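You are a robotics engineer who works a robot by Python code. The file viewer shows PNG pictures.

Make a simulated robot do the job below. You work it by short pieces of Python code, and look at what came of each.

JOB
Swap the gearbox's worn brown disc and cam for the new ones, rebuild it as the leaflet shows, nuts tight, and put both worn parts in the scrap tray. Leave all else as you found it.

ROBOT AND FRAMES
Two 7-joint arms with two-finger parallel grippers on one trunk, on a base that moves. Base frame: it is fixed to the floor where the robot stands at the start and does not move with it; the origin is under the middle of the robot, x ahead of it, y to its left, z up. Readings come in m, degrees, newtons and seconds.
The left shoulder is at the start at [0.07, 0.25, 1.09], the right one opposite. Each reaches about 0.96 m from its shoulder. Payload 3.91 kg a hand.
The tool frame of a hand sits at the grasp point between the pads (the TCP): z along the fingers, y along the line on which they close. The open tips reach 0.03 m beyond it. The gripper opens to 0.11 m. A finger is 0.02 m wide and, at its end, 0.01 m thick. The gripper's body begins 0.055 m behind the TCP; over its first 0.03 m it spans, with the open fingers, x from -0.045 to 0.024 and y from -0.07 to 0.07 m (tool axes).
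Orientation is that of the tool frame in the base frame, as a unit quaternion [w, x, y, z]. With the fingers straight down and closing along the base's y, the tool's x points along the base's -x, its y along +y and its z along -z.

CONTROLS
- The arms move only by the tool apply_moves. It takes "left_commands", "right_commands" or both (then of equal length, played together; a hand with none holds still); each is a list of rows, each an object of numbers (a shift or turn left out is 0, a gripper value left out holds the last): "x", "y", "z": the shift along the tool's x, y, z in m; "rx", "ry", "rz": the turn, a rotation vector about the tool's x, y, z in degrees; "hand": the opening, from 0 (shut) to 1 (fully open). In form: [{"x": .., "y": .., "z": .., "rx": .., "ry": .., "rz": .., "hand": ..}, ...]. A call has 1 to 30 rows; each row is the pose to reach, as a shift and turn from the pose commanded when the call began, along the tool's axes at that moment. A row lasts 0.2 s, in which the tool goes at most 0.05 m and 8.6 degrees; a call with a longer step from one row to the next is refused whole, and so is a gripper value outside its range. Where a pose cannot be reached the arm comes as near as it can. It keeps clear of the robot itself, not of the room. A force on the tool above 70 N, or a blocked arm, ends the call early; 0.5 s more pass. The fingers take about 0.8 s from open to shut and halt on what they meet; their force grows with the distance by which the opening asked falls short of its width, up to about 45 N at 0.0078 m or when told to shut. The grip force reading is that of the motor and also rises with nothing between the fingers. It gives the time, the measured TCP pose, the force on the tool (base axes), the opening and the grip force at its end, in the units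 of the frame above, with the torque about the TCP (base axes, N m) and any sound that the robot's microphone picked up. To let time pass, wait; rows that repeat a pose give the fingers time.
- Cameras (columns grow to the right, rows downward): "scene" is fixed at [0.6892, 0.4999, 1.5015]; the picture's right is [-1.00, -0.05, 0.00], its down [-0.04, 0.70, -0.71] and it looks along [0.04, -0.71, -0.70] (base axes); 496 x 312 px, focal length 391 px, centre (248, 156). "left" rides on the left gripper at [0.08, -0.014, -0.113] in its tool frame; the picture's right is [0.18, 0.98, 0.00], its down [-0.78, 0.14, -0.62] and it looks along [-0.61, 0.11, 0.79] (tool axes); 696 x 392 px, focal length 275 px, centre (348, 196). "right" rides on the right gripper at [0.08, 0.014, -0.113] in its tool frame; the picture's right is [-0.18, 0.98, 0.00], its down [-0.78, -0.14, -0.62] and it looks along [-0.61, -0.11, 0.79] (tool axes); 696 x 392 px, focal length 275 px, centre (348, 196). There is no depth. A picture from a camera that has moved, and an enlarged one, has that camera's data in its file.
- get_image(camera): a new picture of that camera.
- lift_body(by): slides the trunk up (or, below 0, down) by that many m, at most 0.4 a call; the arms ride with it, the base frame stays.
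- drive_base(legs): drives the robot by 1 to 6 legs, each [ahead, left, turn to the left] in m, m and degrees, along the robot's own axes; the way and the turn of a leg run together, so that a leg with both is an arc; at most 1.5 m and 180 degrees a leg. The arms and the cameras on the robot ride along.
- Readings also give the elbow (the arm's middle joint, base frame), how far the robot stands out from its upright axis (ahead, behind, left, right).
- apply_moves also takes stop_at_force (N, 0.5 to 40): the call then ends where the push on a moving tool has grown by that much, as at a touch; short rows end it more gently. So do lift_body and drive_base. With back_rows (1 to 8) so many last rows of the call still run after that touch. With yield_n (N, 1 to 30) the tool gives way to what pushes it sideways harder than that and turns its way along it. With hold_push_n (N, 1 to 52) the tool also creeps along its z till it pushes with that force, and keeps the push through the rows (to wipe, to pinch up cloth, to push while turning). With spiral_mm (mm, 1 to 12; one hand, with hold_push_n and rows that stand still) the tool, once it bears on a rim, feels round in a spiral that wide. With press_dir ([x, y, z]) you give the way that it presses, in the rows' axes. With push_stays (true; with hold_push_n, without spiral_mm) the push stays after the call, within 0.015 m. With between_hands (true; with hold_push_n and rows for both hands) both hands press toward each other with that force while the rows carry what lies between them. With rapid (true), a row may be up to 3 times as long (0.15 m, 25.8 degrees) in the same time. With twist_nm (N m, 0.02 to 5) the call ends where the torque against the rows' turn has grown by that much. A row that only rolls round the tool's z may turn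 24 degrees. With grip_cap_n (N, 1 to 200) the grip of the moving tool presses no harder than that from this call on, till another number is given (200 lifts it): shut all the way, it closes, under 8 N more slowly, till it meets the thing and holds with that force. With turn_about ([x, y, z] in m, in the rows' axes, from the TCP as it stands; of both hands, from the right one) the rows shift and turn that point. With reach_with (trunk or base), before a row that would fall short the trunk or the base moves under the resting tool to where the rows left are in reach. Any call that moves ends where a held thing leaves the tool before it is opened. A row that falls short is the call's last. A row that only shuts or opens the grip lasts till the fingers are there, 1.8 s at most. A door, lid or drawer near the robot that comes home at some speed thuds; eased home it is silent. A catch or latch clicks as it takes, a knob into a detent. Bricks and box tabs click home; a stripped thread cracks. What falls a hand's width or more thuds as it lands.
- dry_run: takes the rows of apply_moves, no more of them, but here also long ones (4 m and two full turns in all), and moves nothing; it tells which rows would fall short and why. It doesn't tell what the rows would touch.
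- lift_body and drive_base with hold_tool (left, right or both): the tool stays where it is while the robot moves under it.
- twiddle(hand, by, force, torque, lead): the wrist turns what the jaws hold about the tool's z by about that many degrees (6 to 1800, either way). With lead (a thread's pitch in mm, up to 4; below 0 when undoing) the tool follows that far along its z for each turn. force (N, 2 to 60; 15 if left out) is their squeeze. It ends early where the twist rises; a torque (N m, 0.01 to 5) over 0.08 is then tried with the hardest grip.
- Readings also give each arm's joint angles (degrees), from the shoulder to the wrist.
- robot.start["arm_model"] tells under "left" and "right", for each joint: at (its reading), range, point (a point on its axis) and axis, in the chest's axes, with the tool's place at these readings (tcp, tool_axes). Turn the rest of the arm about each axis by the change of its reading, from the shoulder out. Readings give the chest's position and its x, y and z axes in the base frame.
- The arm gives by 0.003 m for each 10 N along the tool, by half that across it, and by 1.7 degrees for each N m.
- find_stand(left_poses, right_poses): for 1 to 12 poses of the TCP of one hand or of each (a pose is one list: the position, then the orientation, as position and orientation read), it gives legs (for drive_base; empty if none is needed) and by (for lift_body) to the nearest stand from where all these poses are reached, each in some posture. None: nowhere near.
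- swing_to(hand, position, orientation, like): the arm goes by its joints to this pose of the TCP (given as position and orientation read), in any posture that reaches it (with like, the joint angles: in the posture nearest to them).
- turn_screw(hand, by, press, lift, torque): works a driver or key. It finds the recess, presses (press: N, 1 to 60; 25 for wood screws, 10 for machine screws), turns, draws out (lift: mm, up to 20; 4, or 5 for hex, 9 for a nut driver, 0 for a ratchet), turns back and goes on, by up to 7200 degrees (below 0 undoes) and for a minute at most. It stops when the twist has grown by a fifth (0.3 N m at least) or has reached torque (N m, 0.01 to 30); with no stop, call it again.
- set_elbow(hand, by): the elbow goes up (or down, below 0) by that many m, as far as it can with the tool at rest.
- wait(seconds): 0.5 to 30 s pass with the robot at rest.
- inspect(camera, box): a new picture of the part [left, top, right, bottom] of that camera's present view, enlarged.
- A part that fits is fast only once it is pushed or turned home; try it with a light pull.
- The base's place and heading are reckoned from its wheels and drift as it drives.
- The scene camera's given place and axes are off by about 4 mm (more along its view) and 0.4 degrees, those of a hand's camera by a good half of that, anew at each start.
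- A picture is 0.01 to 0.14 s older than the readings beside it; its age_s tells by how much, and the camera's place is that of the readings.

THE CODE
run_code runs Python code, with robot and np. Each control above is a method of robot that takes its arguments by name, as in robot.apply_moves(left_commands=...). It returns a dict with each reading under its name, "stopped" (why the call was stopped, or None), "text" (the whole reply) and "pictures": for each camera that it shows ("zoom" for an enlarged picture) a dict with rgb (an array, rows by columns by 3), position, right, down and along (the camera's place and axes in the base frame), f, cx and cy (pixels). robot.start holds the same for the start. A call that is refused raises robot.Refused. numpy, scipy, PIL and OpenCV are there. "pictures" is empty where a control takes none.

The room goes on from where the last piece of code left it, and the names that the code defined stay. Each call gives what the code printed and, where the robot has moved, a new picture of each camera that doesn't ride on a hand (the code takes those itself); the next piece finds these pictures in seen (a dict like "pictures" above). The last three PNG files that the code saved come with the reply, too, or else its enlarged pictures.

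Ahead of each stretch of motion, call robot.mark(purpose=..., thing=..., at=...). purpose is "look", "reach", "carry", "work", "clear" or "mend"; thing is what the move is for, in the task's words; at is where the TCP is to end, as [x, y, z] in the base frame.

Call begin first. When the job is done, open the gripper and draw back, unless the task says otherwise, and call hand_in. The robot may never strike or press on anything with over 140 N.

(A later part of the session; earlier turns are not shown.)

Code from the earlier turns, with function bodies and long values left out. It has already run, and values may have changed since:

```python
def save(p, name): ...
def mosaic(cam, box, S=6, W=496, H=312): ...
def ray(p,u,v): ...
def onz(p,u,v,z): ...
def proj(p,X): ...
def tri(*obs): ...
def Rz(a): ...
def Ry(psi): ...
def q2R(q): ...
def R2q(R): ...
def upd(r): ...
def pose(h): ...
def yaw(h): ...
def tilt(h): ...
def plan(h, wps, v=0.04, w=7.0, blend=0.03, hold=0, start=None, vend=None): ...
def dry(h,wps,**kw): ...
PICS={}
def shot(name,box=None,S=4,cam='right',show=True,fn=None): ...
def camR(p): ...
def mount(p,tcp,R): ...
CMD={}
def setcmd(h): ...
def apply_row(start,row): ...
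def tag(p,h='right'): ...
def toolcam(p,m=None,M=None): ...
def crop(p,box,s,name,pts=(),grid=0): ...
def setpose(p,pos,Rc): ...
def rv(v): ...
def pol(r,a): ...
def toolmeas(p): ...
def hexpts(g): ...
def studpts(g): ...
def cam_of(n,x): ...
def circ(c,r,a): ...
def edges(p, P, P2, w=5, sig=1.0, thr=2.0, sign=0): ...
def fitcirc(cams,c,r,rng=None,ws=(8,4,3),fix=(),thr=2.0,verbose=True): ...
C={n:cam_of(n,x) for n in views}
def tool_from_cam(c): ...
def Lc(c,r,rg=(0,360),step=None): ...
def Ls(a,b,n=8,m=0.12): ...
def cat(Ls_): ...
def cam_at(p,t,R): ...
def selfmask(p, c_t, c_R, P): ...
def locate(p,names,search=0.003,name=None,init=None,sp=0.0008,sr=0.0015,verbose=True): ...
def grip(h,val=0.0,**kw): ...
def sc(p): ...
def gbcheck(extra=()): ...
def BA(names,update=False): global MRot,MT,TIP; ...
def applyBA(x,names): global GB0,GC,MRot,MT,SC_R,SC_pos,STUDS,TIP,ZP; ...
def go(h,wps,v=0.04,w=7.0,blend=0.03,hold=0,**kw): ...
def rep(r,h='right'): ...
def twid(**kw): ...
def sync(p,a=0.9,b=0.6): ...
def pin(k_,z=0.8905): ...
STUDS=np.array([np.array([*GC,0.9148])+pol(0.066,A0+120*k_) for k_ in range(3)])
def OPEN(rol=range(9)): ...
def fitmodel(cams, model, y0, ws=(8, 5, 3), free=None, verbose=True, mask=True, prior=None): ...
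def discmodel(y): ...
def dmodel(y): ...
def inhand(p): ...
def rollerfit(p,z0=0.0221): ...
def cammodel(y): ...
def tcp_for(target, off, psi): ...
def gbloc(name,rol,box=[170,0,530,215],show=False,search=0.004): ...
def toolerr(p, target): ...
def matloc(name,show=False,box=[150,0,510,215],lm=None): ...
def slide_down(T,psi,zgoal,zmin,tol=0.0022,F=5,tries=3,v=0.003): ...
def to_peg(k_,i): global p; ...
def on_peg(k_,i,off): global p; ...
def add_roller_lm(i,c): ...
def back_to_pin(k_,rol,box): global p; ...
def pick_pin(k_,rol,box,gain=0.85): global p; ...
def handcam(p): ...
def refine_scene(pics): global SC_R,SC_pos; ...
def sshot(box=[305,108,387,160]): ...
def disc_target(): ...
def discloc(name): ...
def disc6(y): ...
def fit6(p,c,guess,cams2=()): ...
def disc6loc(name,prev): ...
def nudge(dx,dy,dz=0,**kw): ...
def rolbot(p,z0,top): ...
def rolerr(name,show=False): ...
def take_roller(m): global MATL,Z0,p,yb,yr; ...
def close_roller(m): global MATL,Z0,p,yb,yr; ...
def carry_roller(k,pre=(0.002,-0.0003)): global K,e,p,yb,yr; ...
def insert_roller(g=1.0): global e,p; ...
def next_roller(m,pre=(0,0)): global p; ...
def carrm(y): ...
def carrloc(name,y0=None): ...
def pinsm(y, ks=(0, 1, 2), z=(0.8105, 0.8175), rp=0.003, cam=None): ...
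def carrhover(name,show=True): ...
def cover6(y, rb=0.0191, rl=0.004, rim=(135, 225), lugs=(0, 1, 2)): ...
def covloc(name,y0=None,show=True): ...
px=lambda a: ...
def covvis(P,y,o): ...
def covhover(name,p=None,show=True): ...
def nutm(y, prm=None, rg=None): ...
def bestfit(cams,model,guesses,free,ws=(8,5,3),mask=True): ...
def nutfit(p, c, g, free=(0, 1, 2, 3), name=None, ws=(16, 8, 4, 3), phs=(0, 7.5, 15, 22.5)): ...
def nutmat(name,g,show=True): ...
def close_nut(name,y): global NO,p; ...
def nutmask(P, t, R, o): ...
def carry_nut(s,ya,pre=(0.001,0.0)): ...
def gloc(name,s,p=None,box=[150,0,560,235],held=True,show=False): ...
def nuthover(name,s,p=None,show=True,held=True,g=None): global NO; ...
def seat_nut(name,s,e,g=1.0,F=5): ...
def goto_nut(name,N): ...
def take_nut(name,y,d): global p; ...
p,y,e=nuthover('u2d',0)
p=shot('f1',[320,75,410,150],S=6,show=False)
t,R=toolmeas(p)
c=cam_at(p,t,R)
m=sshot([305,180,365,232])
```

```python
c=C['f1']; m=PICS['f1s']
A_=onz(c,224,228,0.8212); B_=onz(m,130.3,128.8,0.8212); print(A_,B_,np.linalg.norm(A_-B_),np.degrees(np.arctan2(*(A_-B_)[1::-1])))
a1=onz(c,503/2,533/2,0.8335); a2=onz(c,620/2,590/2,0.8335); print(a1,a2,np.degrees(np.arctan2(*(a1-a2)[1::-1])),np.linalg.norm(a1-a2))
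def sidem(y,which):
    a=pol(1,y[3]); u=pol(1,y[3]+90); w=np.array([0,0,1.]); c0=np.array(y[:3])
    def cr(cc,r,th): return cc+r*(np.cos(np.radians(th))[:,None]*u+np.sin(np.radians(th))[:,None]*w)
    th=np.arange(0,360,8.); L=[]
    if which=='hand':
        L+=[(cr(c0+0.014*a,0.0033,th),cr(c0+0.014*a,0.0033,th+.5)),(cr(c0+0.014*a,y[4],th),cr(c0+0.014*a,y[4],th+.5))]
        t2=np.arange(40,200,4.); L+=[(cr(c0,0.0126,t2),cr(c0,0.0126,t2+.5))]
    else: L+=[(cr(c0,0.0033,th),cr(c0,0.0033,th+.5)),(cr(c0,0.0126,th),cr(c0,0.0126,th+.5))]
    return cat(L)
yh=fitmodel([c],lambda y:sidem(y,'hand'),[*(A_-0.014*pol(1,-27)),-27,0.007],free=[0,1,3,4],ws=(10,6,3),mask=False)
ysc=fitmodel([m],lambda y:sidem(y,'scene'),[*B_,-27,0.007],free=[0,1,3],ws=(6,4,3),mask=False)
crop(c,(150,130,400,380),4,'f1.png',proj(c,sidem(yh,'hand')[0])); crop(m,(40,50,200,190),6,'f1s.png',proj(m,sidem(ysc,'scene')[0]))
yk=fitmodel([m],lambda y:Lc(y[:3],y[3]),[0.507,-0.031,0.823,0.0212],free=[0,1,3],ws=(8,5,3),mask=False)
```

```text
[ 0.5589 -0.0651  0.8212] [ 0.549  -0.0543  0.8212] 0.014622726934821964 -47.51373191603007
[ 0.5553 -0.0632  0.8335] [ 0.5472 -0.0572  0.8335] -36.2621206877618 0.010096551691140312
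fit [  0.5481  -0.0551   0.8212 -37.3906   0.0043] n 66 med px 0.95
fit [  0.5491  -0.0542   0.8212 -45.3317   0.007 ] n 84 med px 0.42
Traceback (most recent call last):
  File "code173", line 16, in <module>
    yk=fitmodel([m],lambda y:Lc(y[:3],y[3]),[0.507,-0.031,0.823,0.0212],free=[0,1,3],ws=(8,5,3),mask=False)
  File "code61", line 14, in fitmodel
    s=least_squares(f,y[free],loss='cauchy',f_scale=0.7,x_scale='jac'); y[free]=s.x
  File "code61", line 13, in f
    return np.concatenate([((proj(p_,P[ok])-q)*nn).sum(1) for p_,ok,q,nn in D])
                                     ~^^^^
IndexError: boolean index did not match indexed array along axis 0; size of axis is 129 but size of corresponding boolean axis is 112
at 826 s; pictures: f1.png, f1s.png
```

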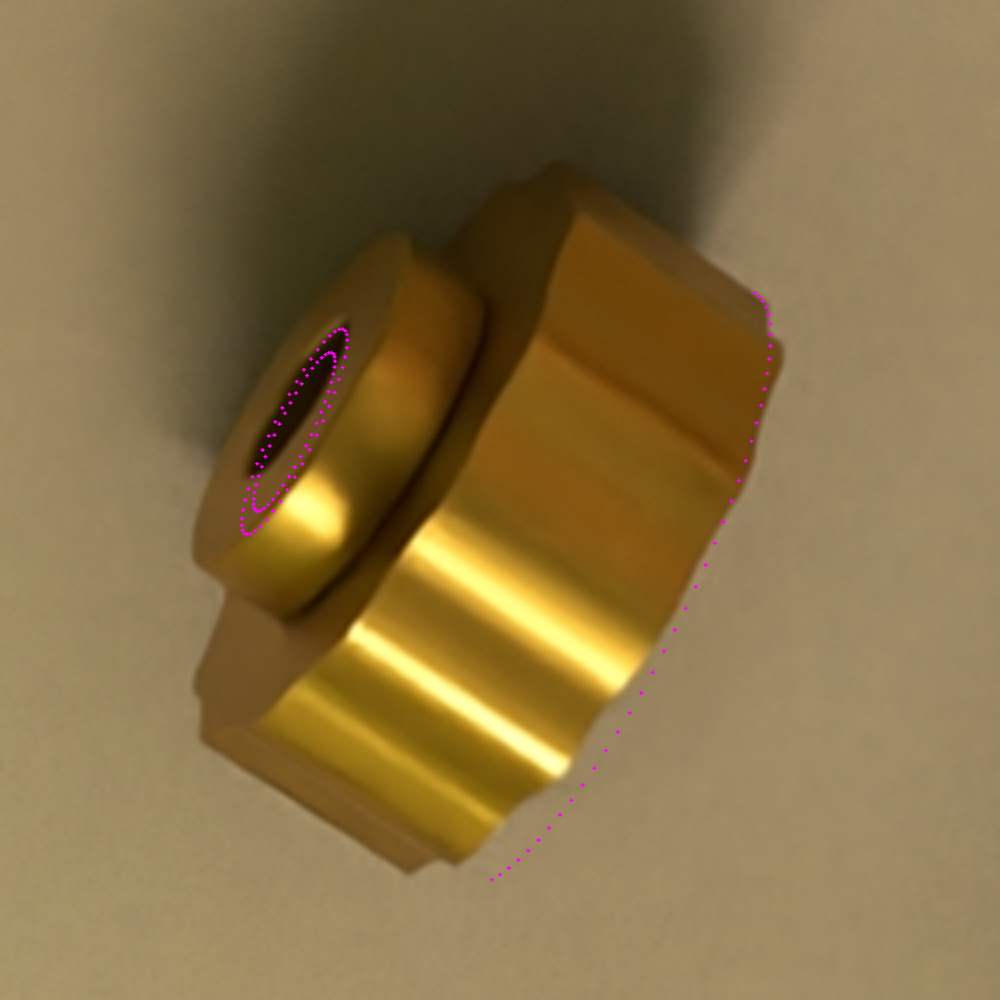

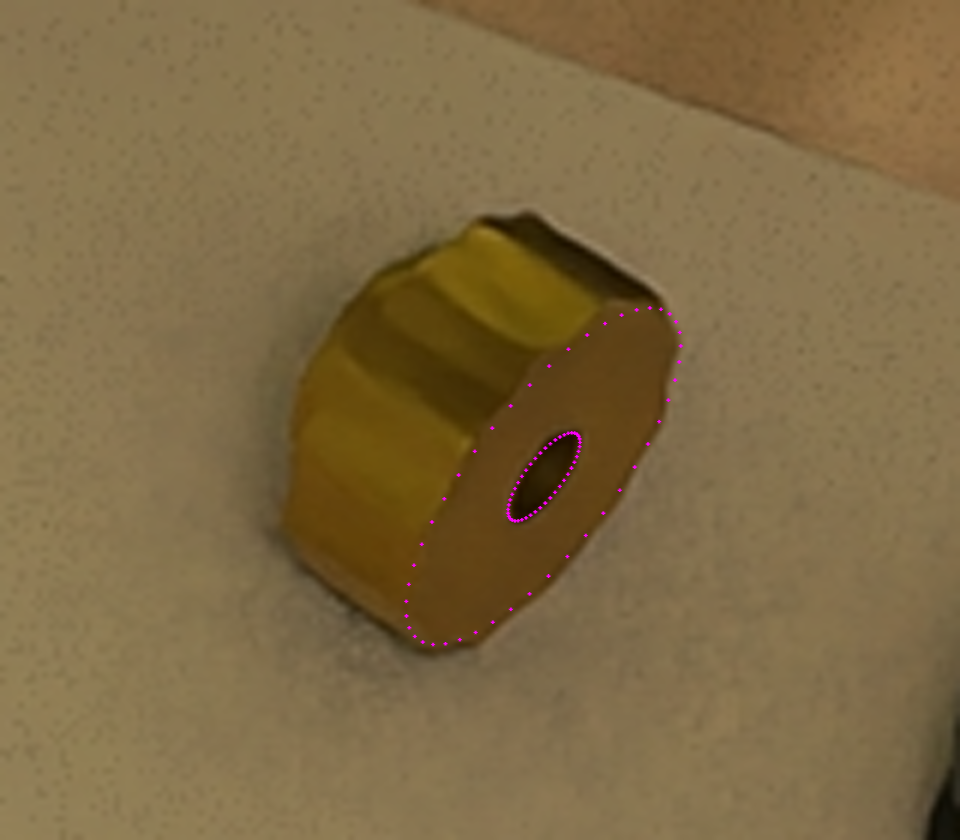

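```python
def sidem(y,which):
    a=pol(np.cos(np.radians(y[5])),y[3])+[0,0,-np.sin(np.radians(y[5]))]; u=pol(1,y[3]+90); w=np.cross(a,u); c0=np.array(y[:3])
    def cr(cc,r,th,sc=0): return cc+(r+sc*np.cos(np.radians(12*(th-y[6]))))[:,None]*(np.cos(np.radians(th))[:,None]*u+np.sin(np.radians(th))[:,None]*w)
    def pr(cc,r,th,sc=0): return cr(cc,r,th,sc),cr(cc,r,th+.5,sc)
    th=np.arange(0,360,8.)
    if which=='hand': return cat([pr(c0+0.014*a,0.0033,th),pr(c0+0.014*a,y[4],th),pr(c0,0.0126,np.arange(30,190,3.),0.00038),pr(c0+0.01*a,0.0126,np.arange(20,230,3.),0.00038)])
    return cat([pr(c0,0.0033,th),pr(c0,0.0126,np.arange(0,360,3.),0.00038)])
b=bestfit([c],lambda y:sidem(y,'hand'),[[*(A_-0.014*pol(1,az)),az,0.007,0,ph] for az in(-36,-40,-44) for ph in (0,10,20)],[0,1,3,4,5,6],ws=(8,5,3),mask=False); print(b); yh=b[1]
b=bestfit([m],lambda y:sidem(y,'scene'),[[*B_,az,0.007,0,ph] for az in(-36,-40,-44) for ph in (0,10,20)],[0,1,3,5,6],ws=(6,4,3),mask=False); print(b); ysc=b[1]
crop(c,(150,130,400,380),4,'f1.png',proj(c,sidem(yh,'hand')[0])); crop(m,(40,50,200,190),6,'f1s.png',proj(m,sidem(ysc,'scene')[0]))
yk=fitmodel([m],lambda y:Lc(y[:3],y[3],step=4),[0.507,-0.031,0.823,0.0212],free=[0,1,3],ws=(8,5,3),mask=False)
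```

```text
(np.int64(142), array([  0.5488,  -0.0551,   0.8212, -43.5745,   0.0074,   1.3327,  18.6025]))
(np.int64(132), array([  0.549 ,  -0.0543,   0.8212, -43.9891,   0.007 ,   3.2087,  19.9453]))
fit [ 0.5048 -0.0313  0.823   0.0219] n 84 med px 0.24
at 826 s; pictures: f1.png, f1s.png
```

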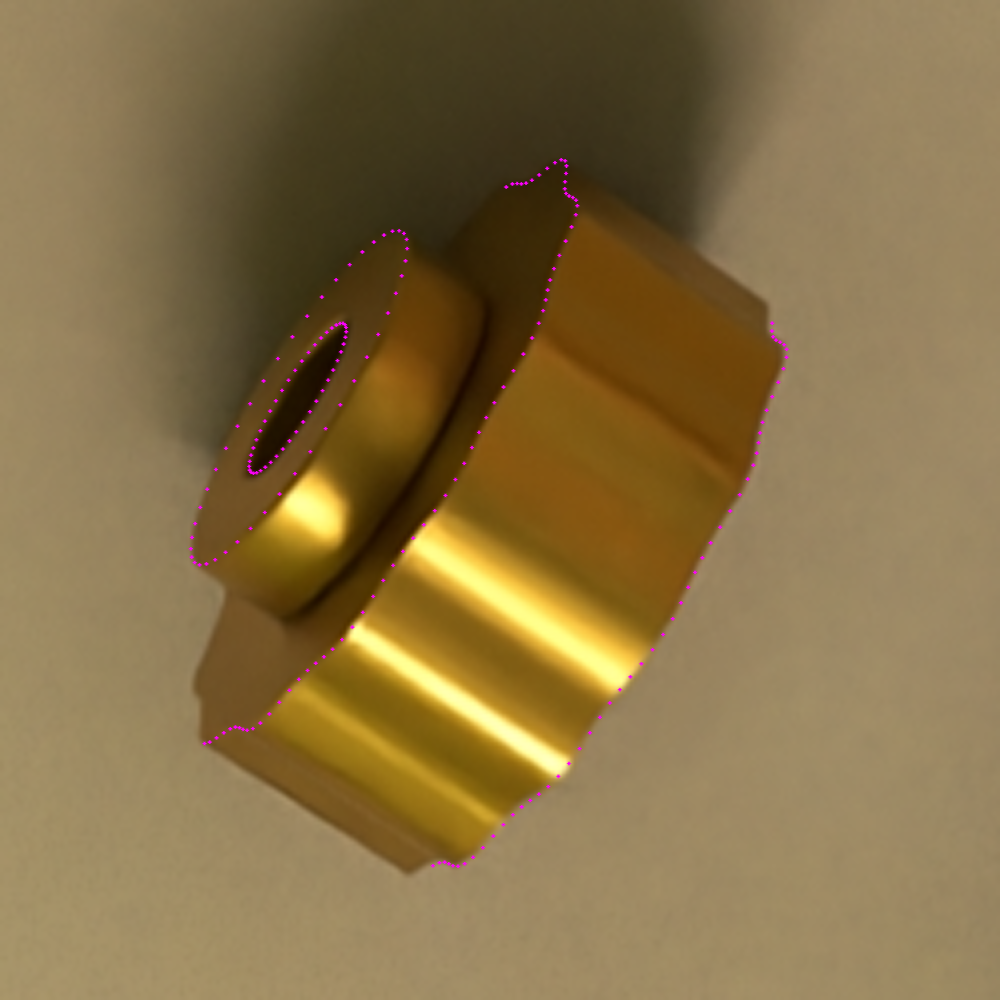

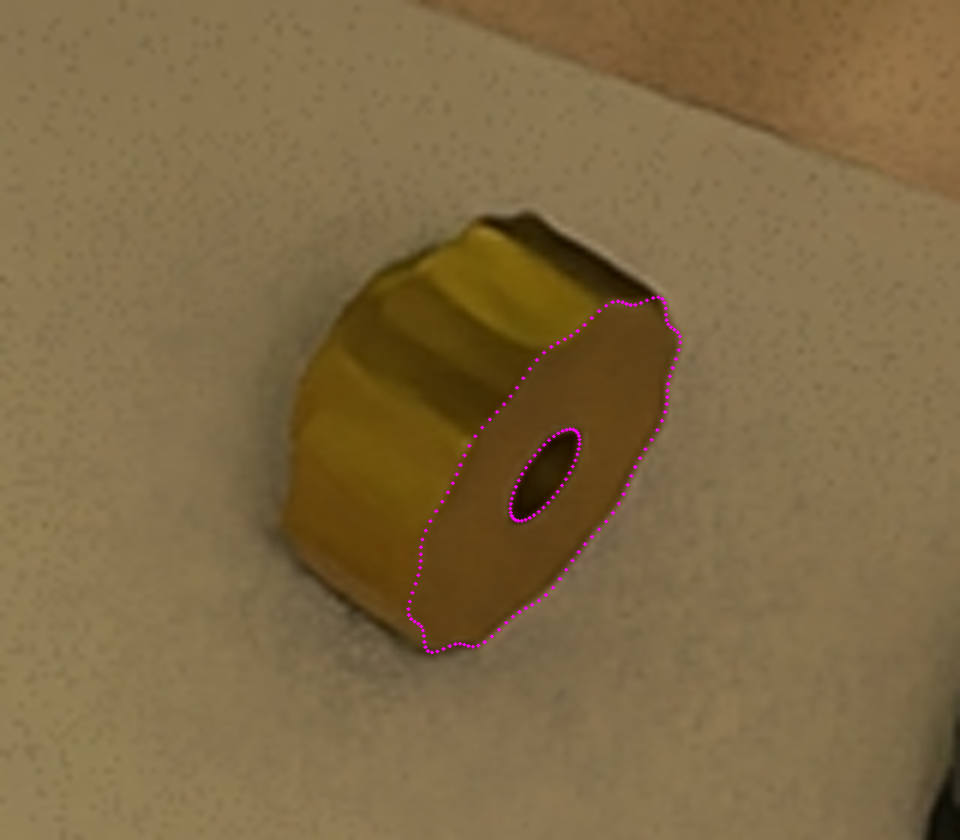

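```python
FA=np.array([0.5488,-0.0550]); aa=pol(1,-43.7)[:2]
S0=FA-0.016*aa
robot.mark(purpose='mend',thing='thumb nut',at=[*(FA+0.001*aa),0.859])
CMD['right']=(pose('right')[0],Ry(90.3))
go('right',[((*S0,0.895),46.3),((*S0,0.8575),46.3)],blend=0.02,v=0.03)
p=shot('f2',[250,60,450,215],S=5,show=False); t,R=toolmeas(p); c=cam_at(p,t,R)
crop(c,(0,0,1000,775),1,'f2.png',proj(c,sidem(yh,'scene')[0]))
m=sshot([305,175,365,227]); crop(m,(0,0,360,312),3,'f2s.png')
```

```text
t 828.6 | p [ 0.5359 -0.0436  0.8588] yaw 46.41 tilt [ 0.09 -0.21] F [0.0, -0.6, 0.1] T [-0.02, 0.0, 0.01] open 0.0 gf 18.8
    meas-cmd mm [-1.3  0.3  1.3] deg [0.21 0.09 0.11]
at 829 s; pictures: scene, f2.png, f2s.png
```

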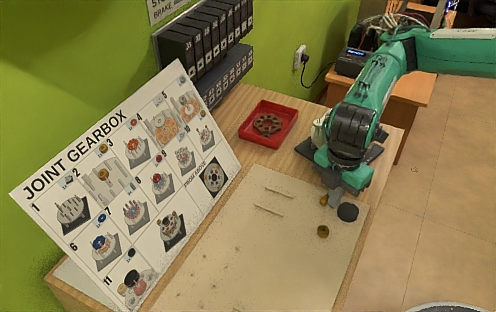

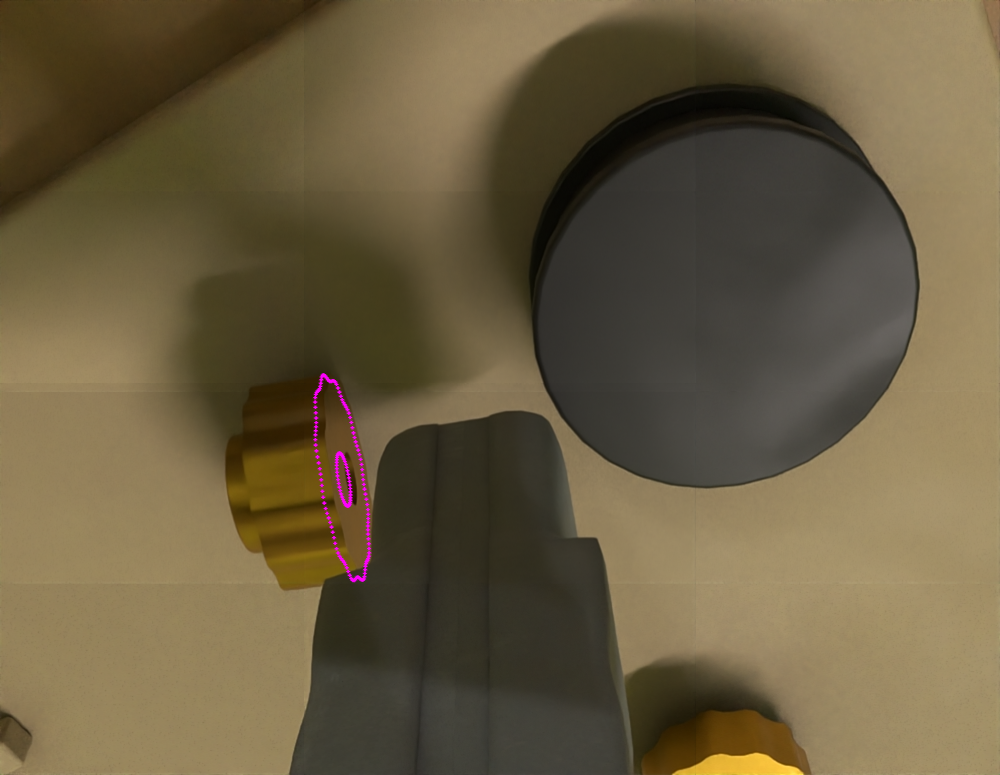

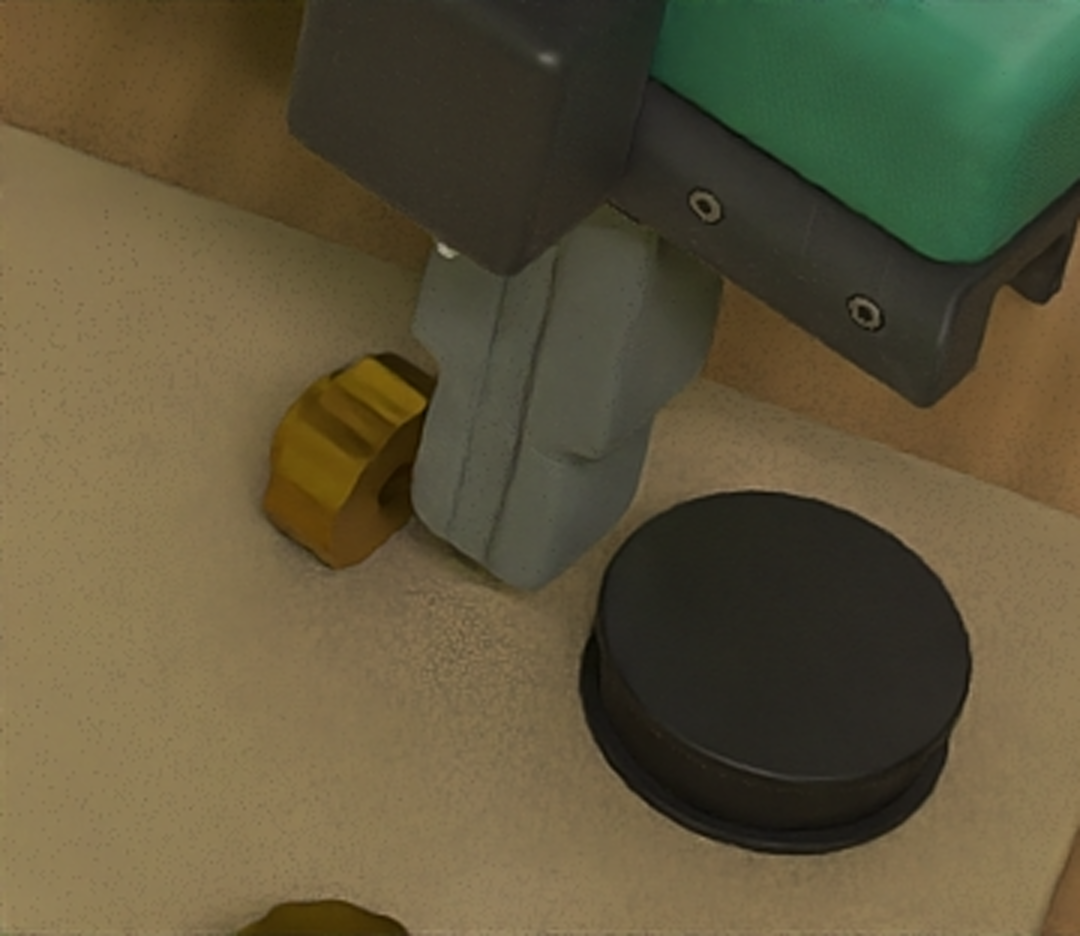

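```python
t,R=CMD['right']; a3=np.r_[aa,0]
r=go('right',[(t+0.0062*a3+[0,0,-0.0022],R),(t+0.018*a3+[0,0,-0.0008],R)],v=0.004,blend=0.002,stop_at_force=6)
p=shot('f3',[220,60,450,215],S=5,show=True)
m=sshot([295,170,355,222]); crop(m,(0,0,360,312),3,'f3s.png')
```

```text
t 830.3 | p [ 0.551  -0.0557  0.8568] yaw 46.41 tilt [ 0.14 -0.32] F [1.3, -0.3, -0.3] T [-0.01, 0.0, 0.0] open 0.0 gf 18.9
    meas-cmd mm [0.8 0.7 0.1] deg [0.32 0.14 0.11]
at 830 s; pictures: scene, f3.png, f3s.png
```

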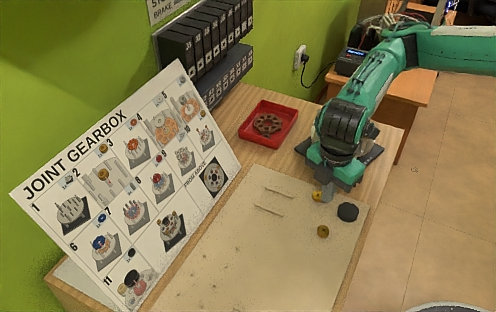

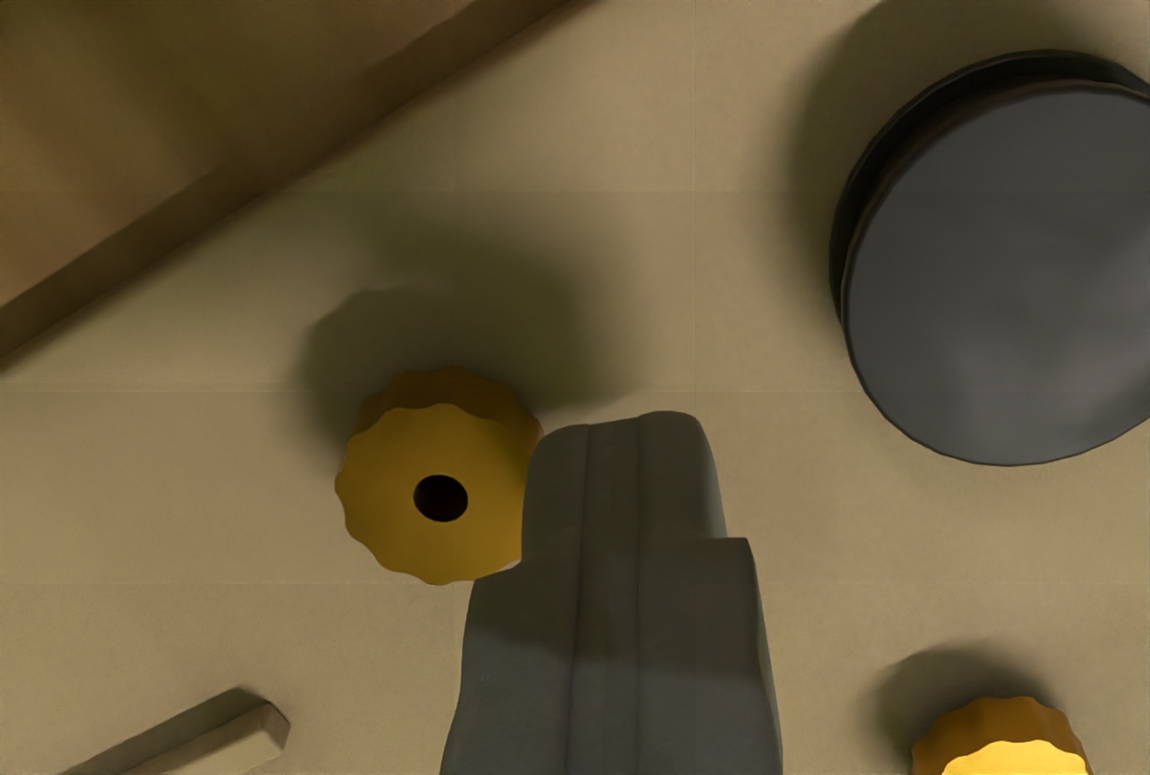

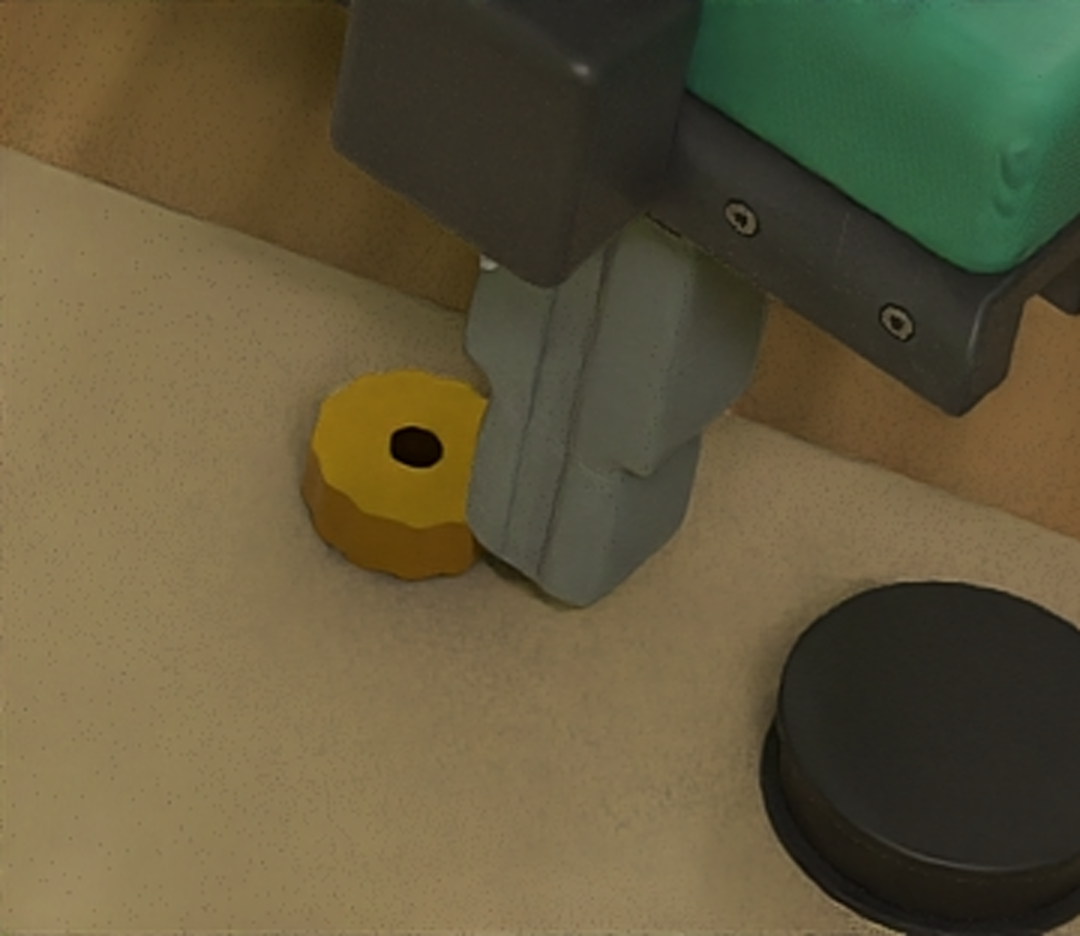

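```python
t,R=toolmeas(p); c=cam_at(p,t,R)
y,n_=nutfit(p,c,onz(c,441,498,0.823)); print(y,n_)
t,R=CMD['right']
robot.mark(purpose='mend',thing='thumb nut',at=[y[0],y[1],0.8405])
go('right',[(t+[0.002,-0.002,0.007],R,0.004),((y[0],y[1],0.864),60,0.036),((y[0],y[1],0.859),60,0.036)],blend=0.004,v=0.008,w=5)
p,y,d=nutmat('u2e',y[:3])
```

```text
[ 0.5689 -0.0719  0.8225 -2.205 ] 131
t 831.9 | p [ 0.5685 -0.0703  0.8591] yaw 59.75 tilt [-0.06  0.1 ] F [-0.3, -0.3, 0.4] T [-0.03, -0.01, 0.0] open 0.036 gf 0.0
    meas-cmd mm [-0.4  1.6  0.1] deg [-0.1  -0.06 -0.25]
nut [ 0.5678 -0.0712  0.8233 -2.2078] 165 in tool [ 1.69  1.32 36.58] world [ -1.94  -0.88 -36.58]
at 832 s; pictures: scene, u2e.png
```

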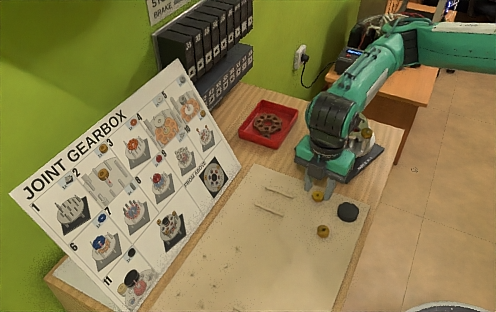

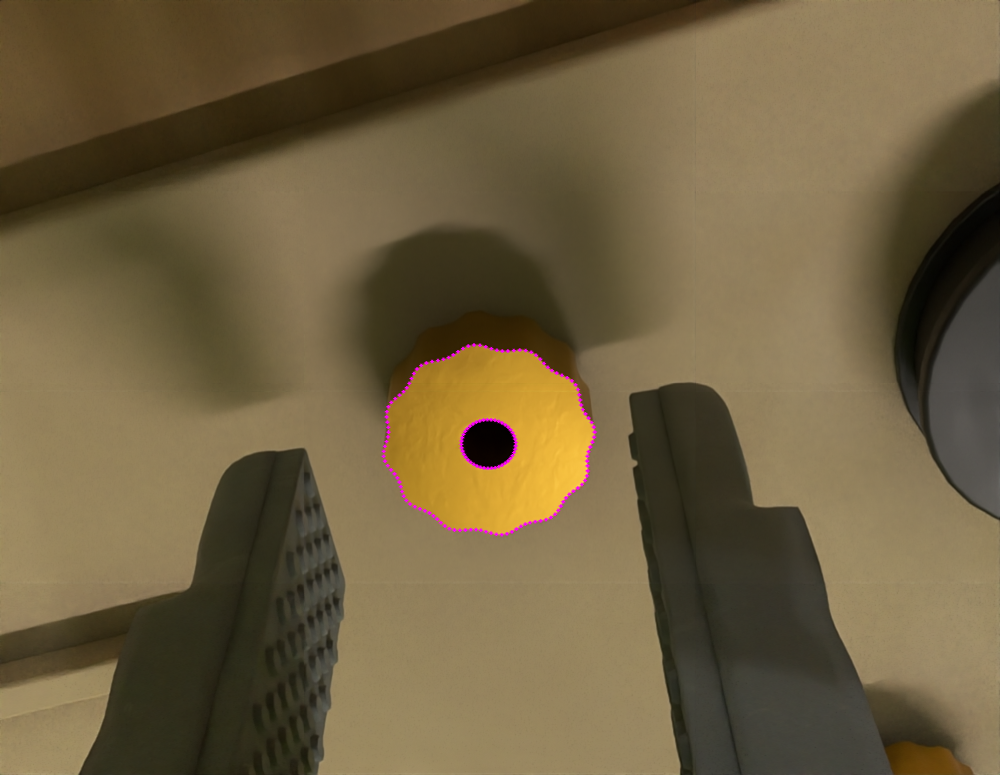

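```python
def close_nut(name,y):
    global NO,p
    grip('right',0.0,grip_cap_n=200)
    p,y,d=nutmat(name+'c',y); NO=toolmeas(p)[1].T@d
    return y,d,True
def take_nut(name,y,d,g=0.6):
    global p
    t,R=CMD['right']
    go('right',[(t+np.array([g*d[0],g*d[1],d[2]+0.0170]),R)],v=0.015)
    p,y,d=nutmat(name+'b',y,show=False); o=toolmeas(p)[1].T@d
    if abs(o[0])>0.0013 or abs(o[1])>0.002 or abs(d[2]+0.0174)>0.0016:
        save(p,'nb.png'); return y,d,False
    return close_nut(name,y)
y,d,ok=take_nut('u2f',y,d,0.7); print(ok)
```

```text
t 833.0 | p [ 0.5673 -0.0741  0.8408] yaw 59.75 tilt [-0.06  0.1 ] F [0.7, 0.0, 0.0] T [0.0, 0.0, -0.03] open 0.036 gf 0.0
    meas-cmd mm [-0.2 -1.6  1.4] deg [-0.1  -0.06 -0.25]
nut [ 0.5674 -0.072   0.8236 -2.1547] 165 in tool [-1.17  1.07 16.93] world [ -0.33   1.5  -16.93]
t 833.5 | p [ 0.5672 -0.0741  0.8407] yaw 59.75 tilt [0.04 0.16] F [0.3, 0.6, -0.5] T [0.01, 0.01, 0.0] open 0.0243 gf 44.9
nut [ 0.5683 -0.0724  0.8234 -1.6933] 147 in tool [-1.31  0.03 17.07] world [  0.62   1.08 -17.08]
True
at 834 s; pictures: scene, u2fc.png
```

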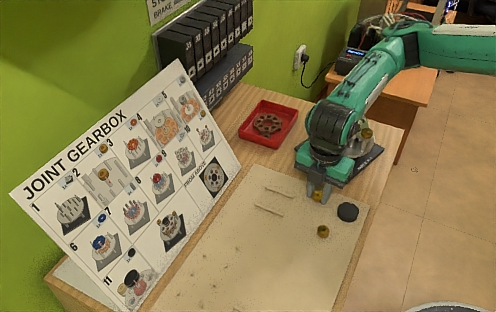

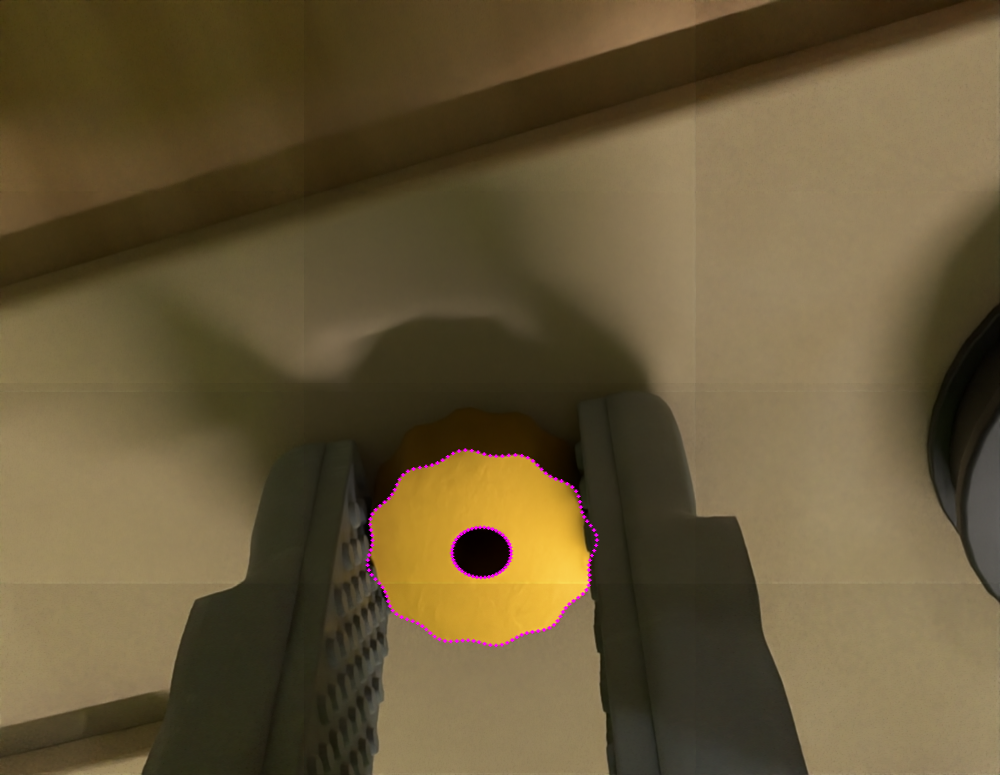

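```python
def carry_nut(s,ya,pre=(0.001,0.0)):
    t,R=CMD['right']; T=tcp_for(STUDS[s],NO[:2],ya); u=(T-t[:2])/np.linalg.norm(T-t[:2])
    robot.mark(purpose='carry',thing='thumb nut',at=[*T,0.937]); T=T+pre
    zt=0.968 if s==0 else 0.975
    return go('right',[((t[0],t[1],0.865),R),((*(t[:2]+0.02*u),0.90),None),((*(T-u*(0.05 if s==0 else 0.17)),zt),ya),((*T,zt),ya),((*T,0.9148+0.0035+0.014+NO[2]),ya)],blend=0.02,v=0.018)
r=carry_nut(0,75,pre=(0.0005,0.0015))
if not r['stopped']: p,y,e=nuthover('u2g',0)
```

```text
t 837.6 | p [ 0.5652 -0.2299  0.9479] yaw 75.05 tilt [-0.09 -0.07] F [-1.3, 0.4, -0.1] T [0.04, 0.01, 0.01] open 0.0243 gf 45.0
    meas-cmd mm [ 0.2  0.9 -1.5] deg [ 0.07 -0.09  0.05]
located [ 0.5654 -0.2298  0.9479] rot [-0.   -0.1  75.01] | vs meas mm [ 0.17  0.1  -0.19] vs cmd mm [ 0.42  1.   -1.47] n 356 med 0.80
nut top - stud top [ 0.82  2.28 16.45] phase 13.7 in tool [-1.05  0.07 16.65] n 151
at 838 s; pictures: scene, u2g.png
```

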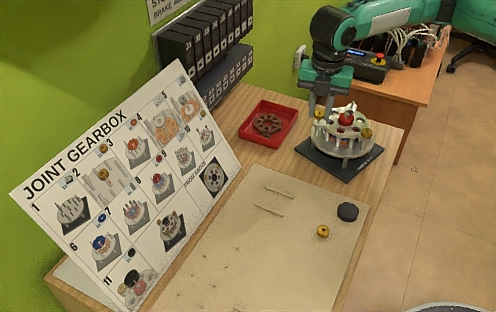

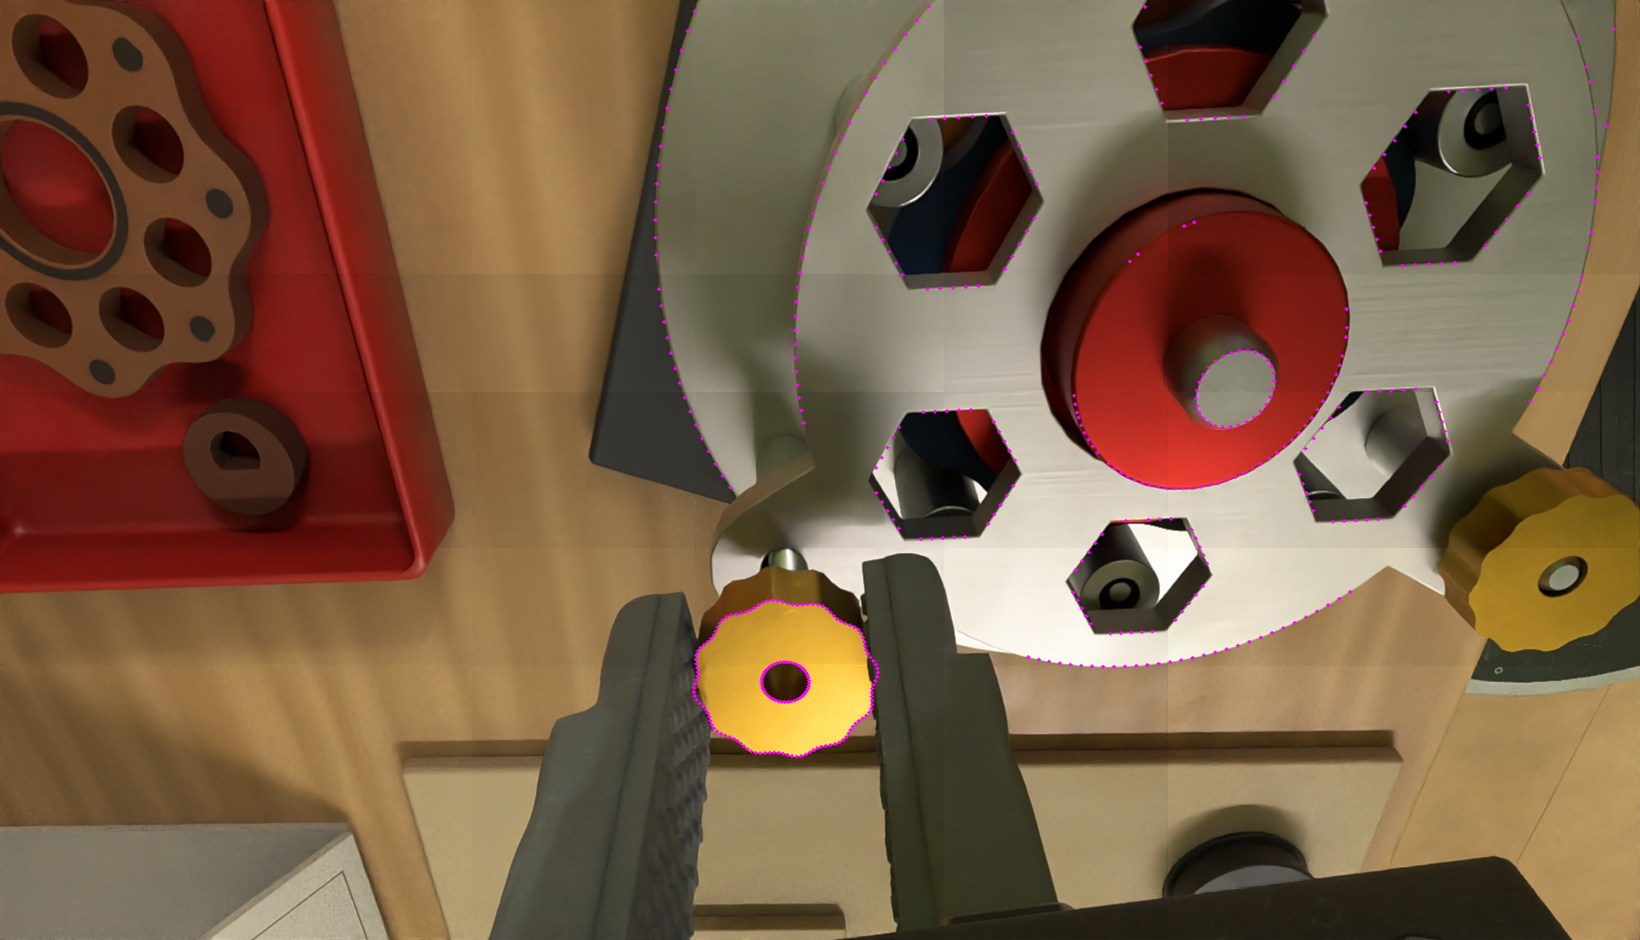

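```python
def scenenut(y,s):
    u=proj(sc(seen['scene']),np.array(y[:3])); x0=int(u[0])-25; y0=int(u[1])-22
    m=sshot([x0,y0,x0+70,y0+52])
    ys=fitmodel([m],lambda y:Lc(y[:3],0.00331,step=10),y[:3],free=[0,1],ws=(6,4,3),mask=False,verbose=False)
    print('scene nut - stud',((ys-STUDS[s])*1e3-[0.16,0.22,0]).round(2)); crop(m,(0,0,m['rgb'].shape[1],m['rgb'].shape[0]),3,'gb.png',proj(m,Lc(ys,0.0033)[0]))
nudge(-0.7,-2.2,-0.7,hold=1)
p,y,e=nuthover('u2h',0,show=False); scenenut(y,0)
```

```text
t 838.2 | p [ 0.5636 -0.2329  0.9481] yaw 75.05 tilt [-0.09 -0.07] F [-0.5, -0.2, -1.1] T [-0.03, 0.03, 0.01] open 0.0243 gf 45.1
    meas-cmd mm [-0.7  0.1 -0.6] deg [ 0.07 -0.09  0.05]
located [ 0.5641 -0.2315  0.9479] rot [-0.01 -0.08 74.99] | vs meas mm [-0.32  1.12 -0.03] vs cmd mm [-0.21  1.49 -0.81] n 371 med 0.79
nut top - stud top [-0.51  0.55 16.42] phase 13.5 in tool [-1.04  0.08 16.64] n 151
scene nut - stud [-0.06  1.87 16.42]
at 838 s; pictures: scene, gb.png
```

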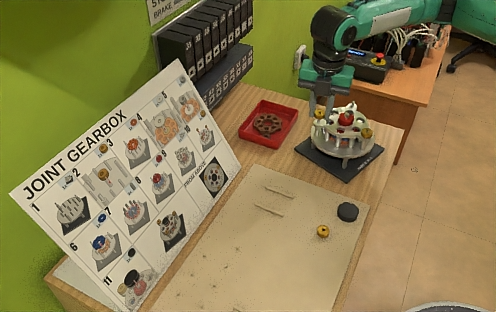

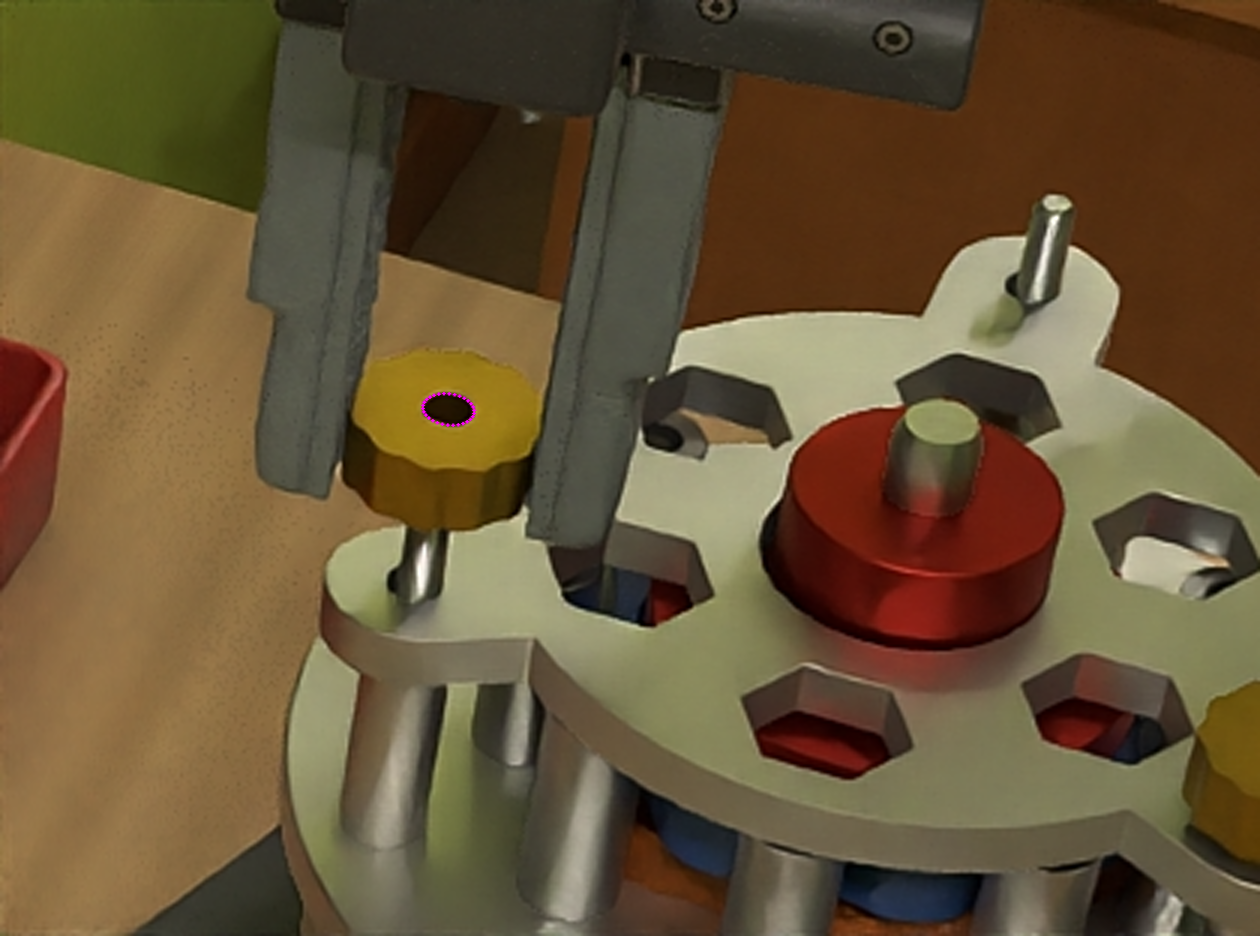

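```python
def both(name,s):
    p,y,e=nuthover(name,s,show=False)
    u=proj(sc(seen['scene']),np.array(y[:3])); x0=int(u[0])-35; y0=int(u[1])-22
    m=sshot([x0,y0,x0+70,y0+52])
    ys=fitmodel([m],lambda y:Lc(y[:3],0.00331,step=10),y[:3],free=[0,1],ws=(6,4,3),mask=False,verbose=False)
    c=C[name]; X,res=tri((c,*proj(c,y[:3])),(m,*proj(m,ys-[0.00016,0.00022,0])))
    e=(X-STUDS[s])*1e3; print('both',e.round(2),np.round(res,5)); crop(m,(0,0,m['rgb'].shape[1],m['rgb'].shape[0]),3,'gb.png',proj(m,Lc(ys,0.0033)[0]))
    return p,y,e
nudge(0.2,-0.8,-0.6,hold=1)
p,y,e=both('u2i',0)
if np.linalg.norm(e[:2])<0.65: p,y,e=seat_nut('u2j',0,e,0.3)
```

```text
t 838.9 | p [ 0.5636 -0.2334  0.9479] yaw 75.05 tilt [-0.09 -0.07] F [-0.4, -0.3, -0.2] T [0.0, -0.03, 0.0] open 0.0243 gf 44.5
    meas-cmd mm [-0.9  0.4 -0.2] deg [ 0.07 -0.09  0.05]
located [ 0.5639 -0.2321  0.9477] rot [-0.01 -0.07 75.  ] | vs meas mm [-0.51  1.03 -0.01] vs cmd mm [-0.57  1.7  -0.39] n 371 med 0.79
nut top - stud top [-0.69 -0.05 16.26] phase 13.5 in tool [-1.03  0.08 16.62] n 150
both [-0.51  0.28 15.68] [0. 0.]
t 840.5 | p [ 0.5629 -0.2324  0.9355] yaw 75.05 tilt [-0. -0.] F [-1.5, -2.7, 3.7] T [-0.04, 0.08, 0.01] open 0.0243 gf 44.7
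    meas-cmd mm [-1.8  1.5  0.6] deg [0.   0.   0.05]
located [ 0.5642 -0.2322  0.9361] rot [ 0.02  0.02 75.01] | vs meas mm [ 0.6  -0.18  0.53] vs cmd mm [-0.44  1.7   1.25] n 346 med 0.71
nut top - stud top [-0.38 -0.06  4.52] phase 13.7 in tool [-1.12  0.06 16.82] n 146
at 841 s; pictures: scene, gb.png, u2j.png
```

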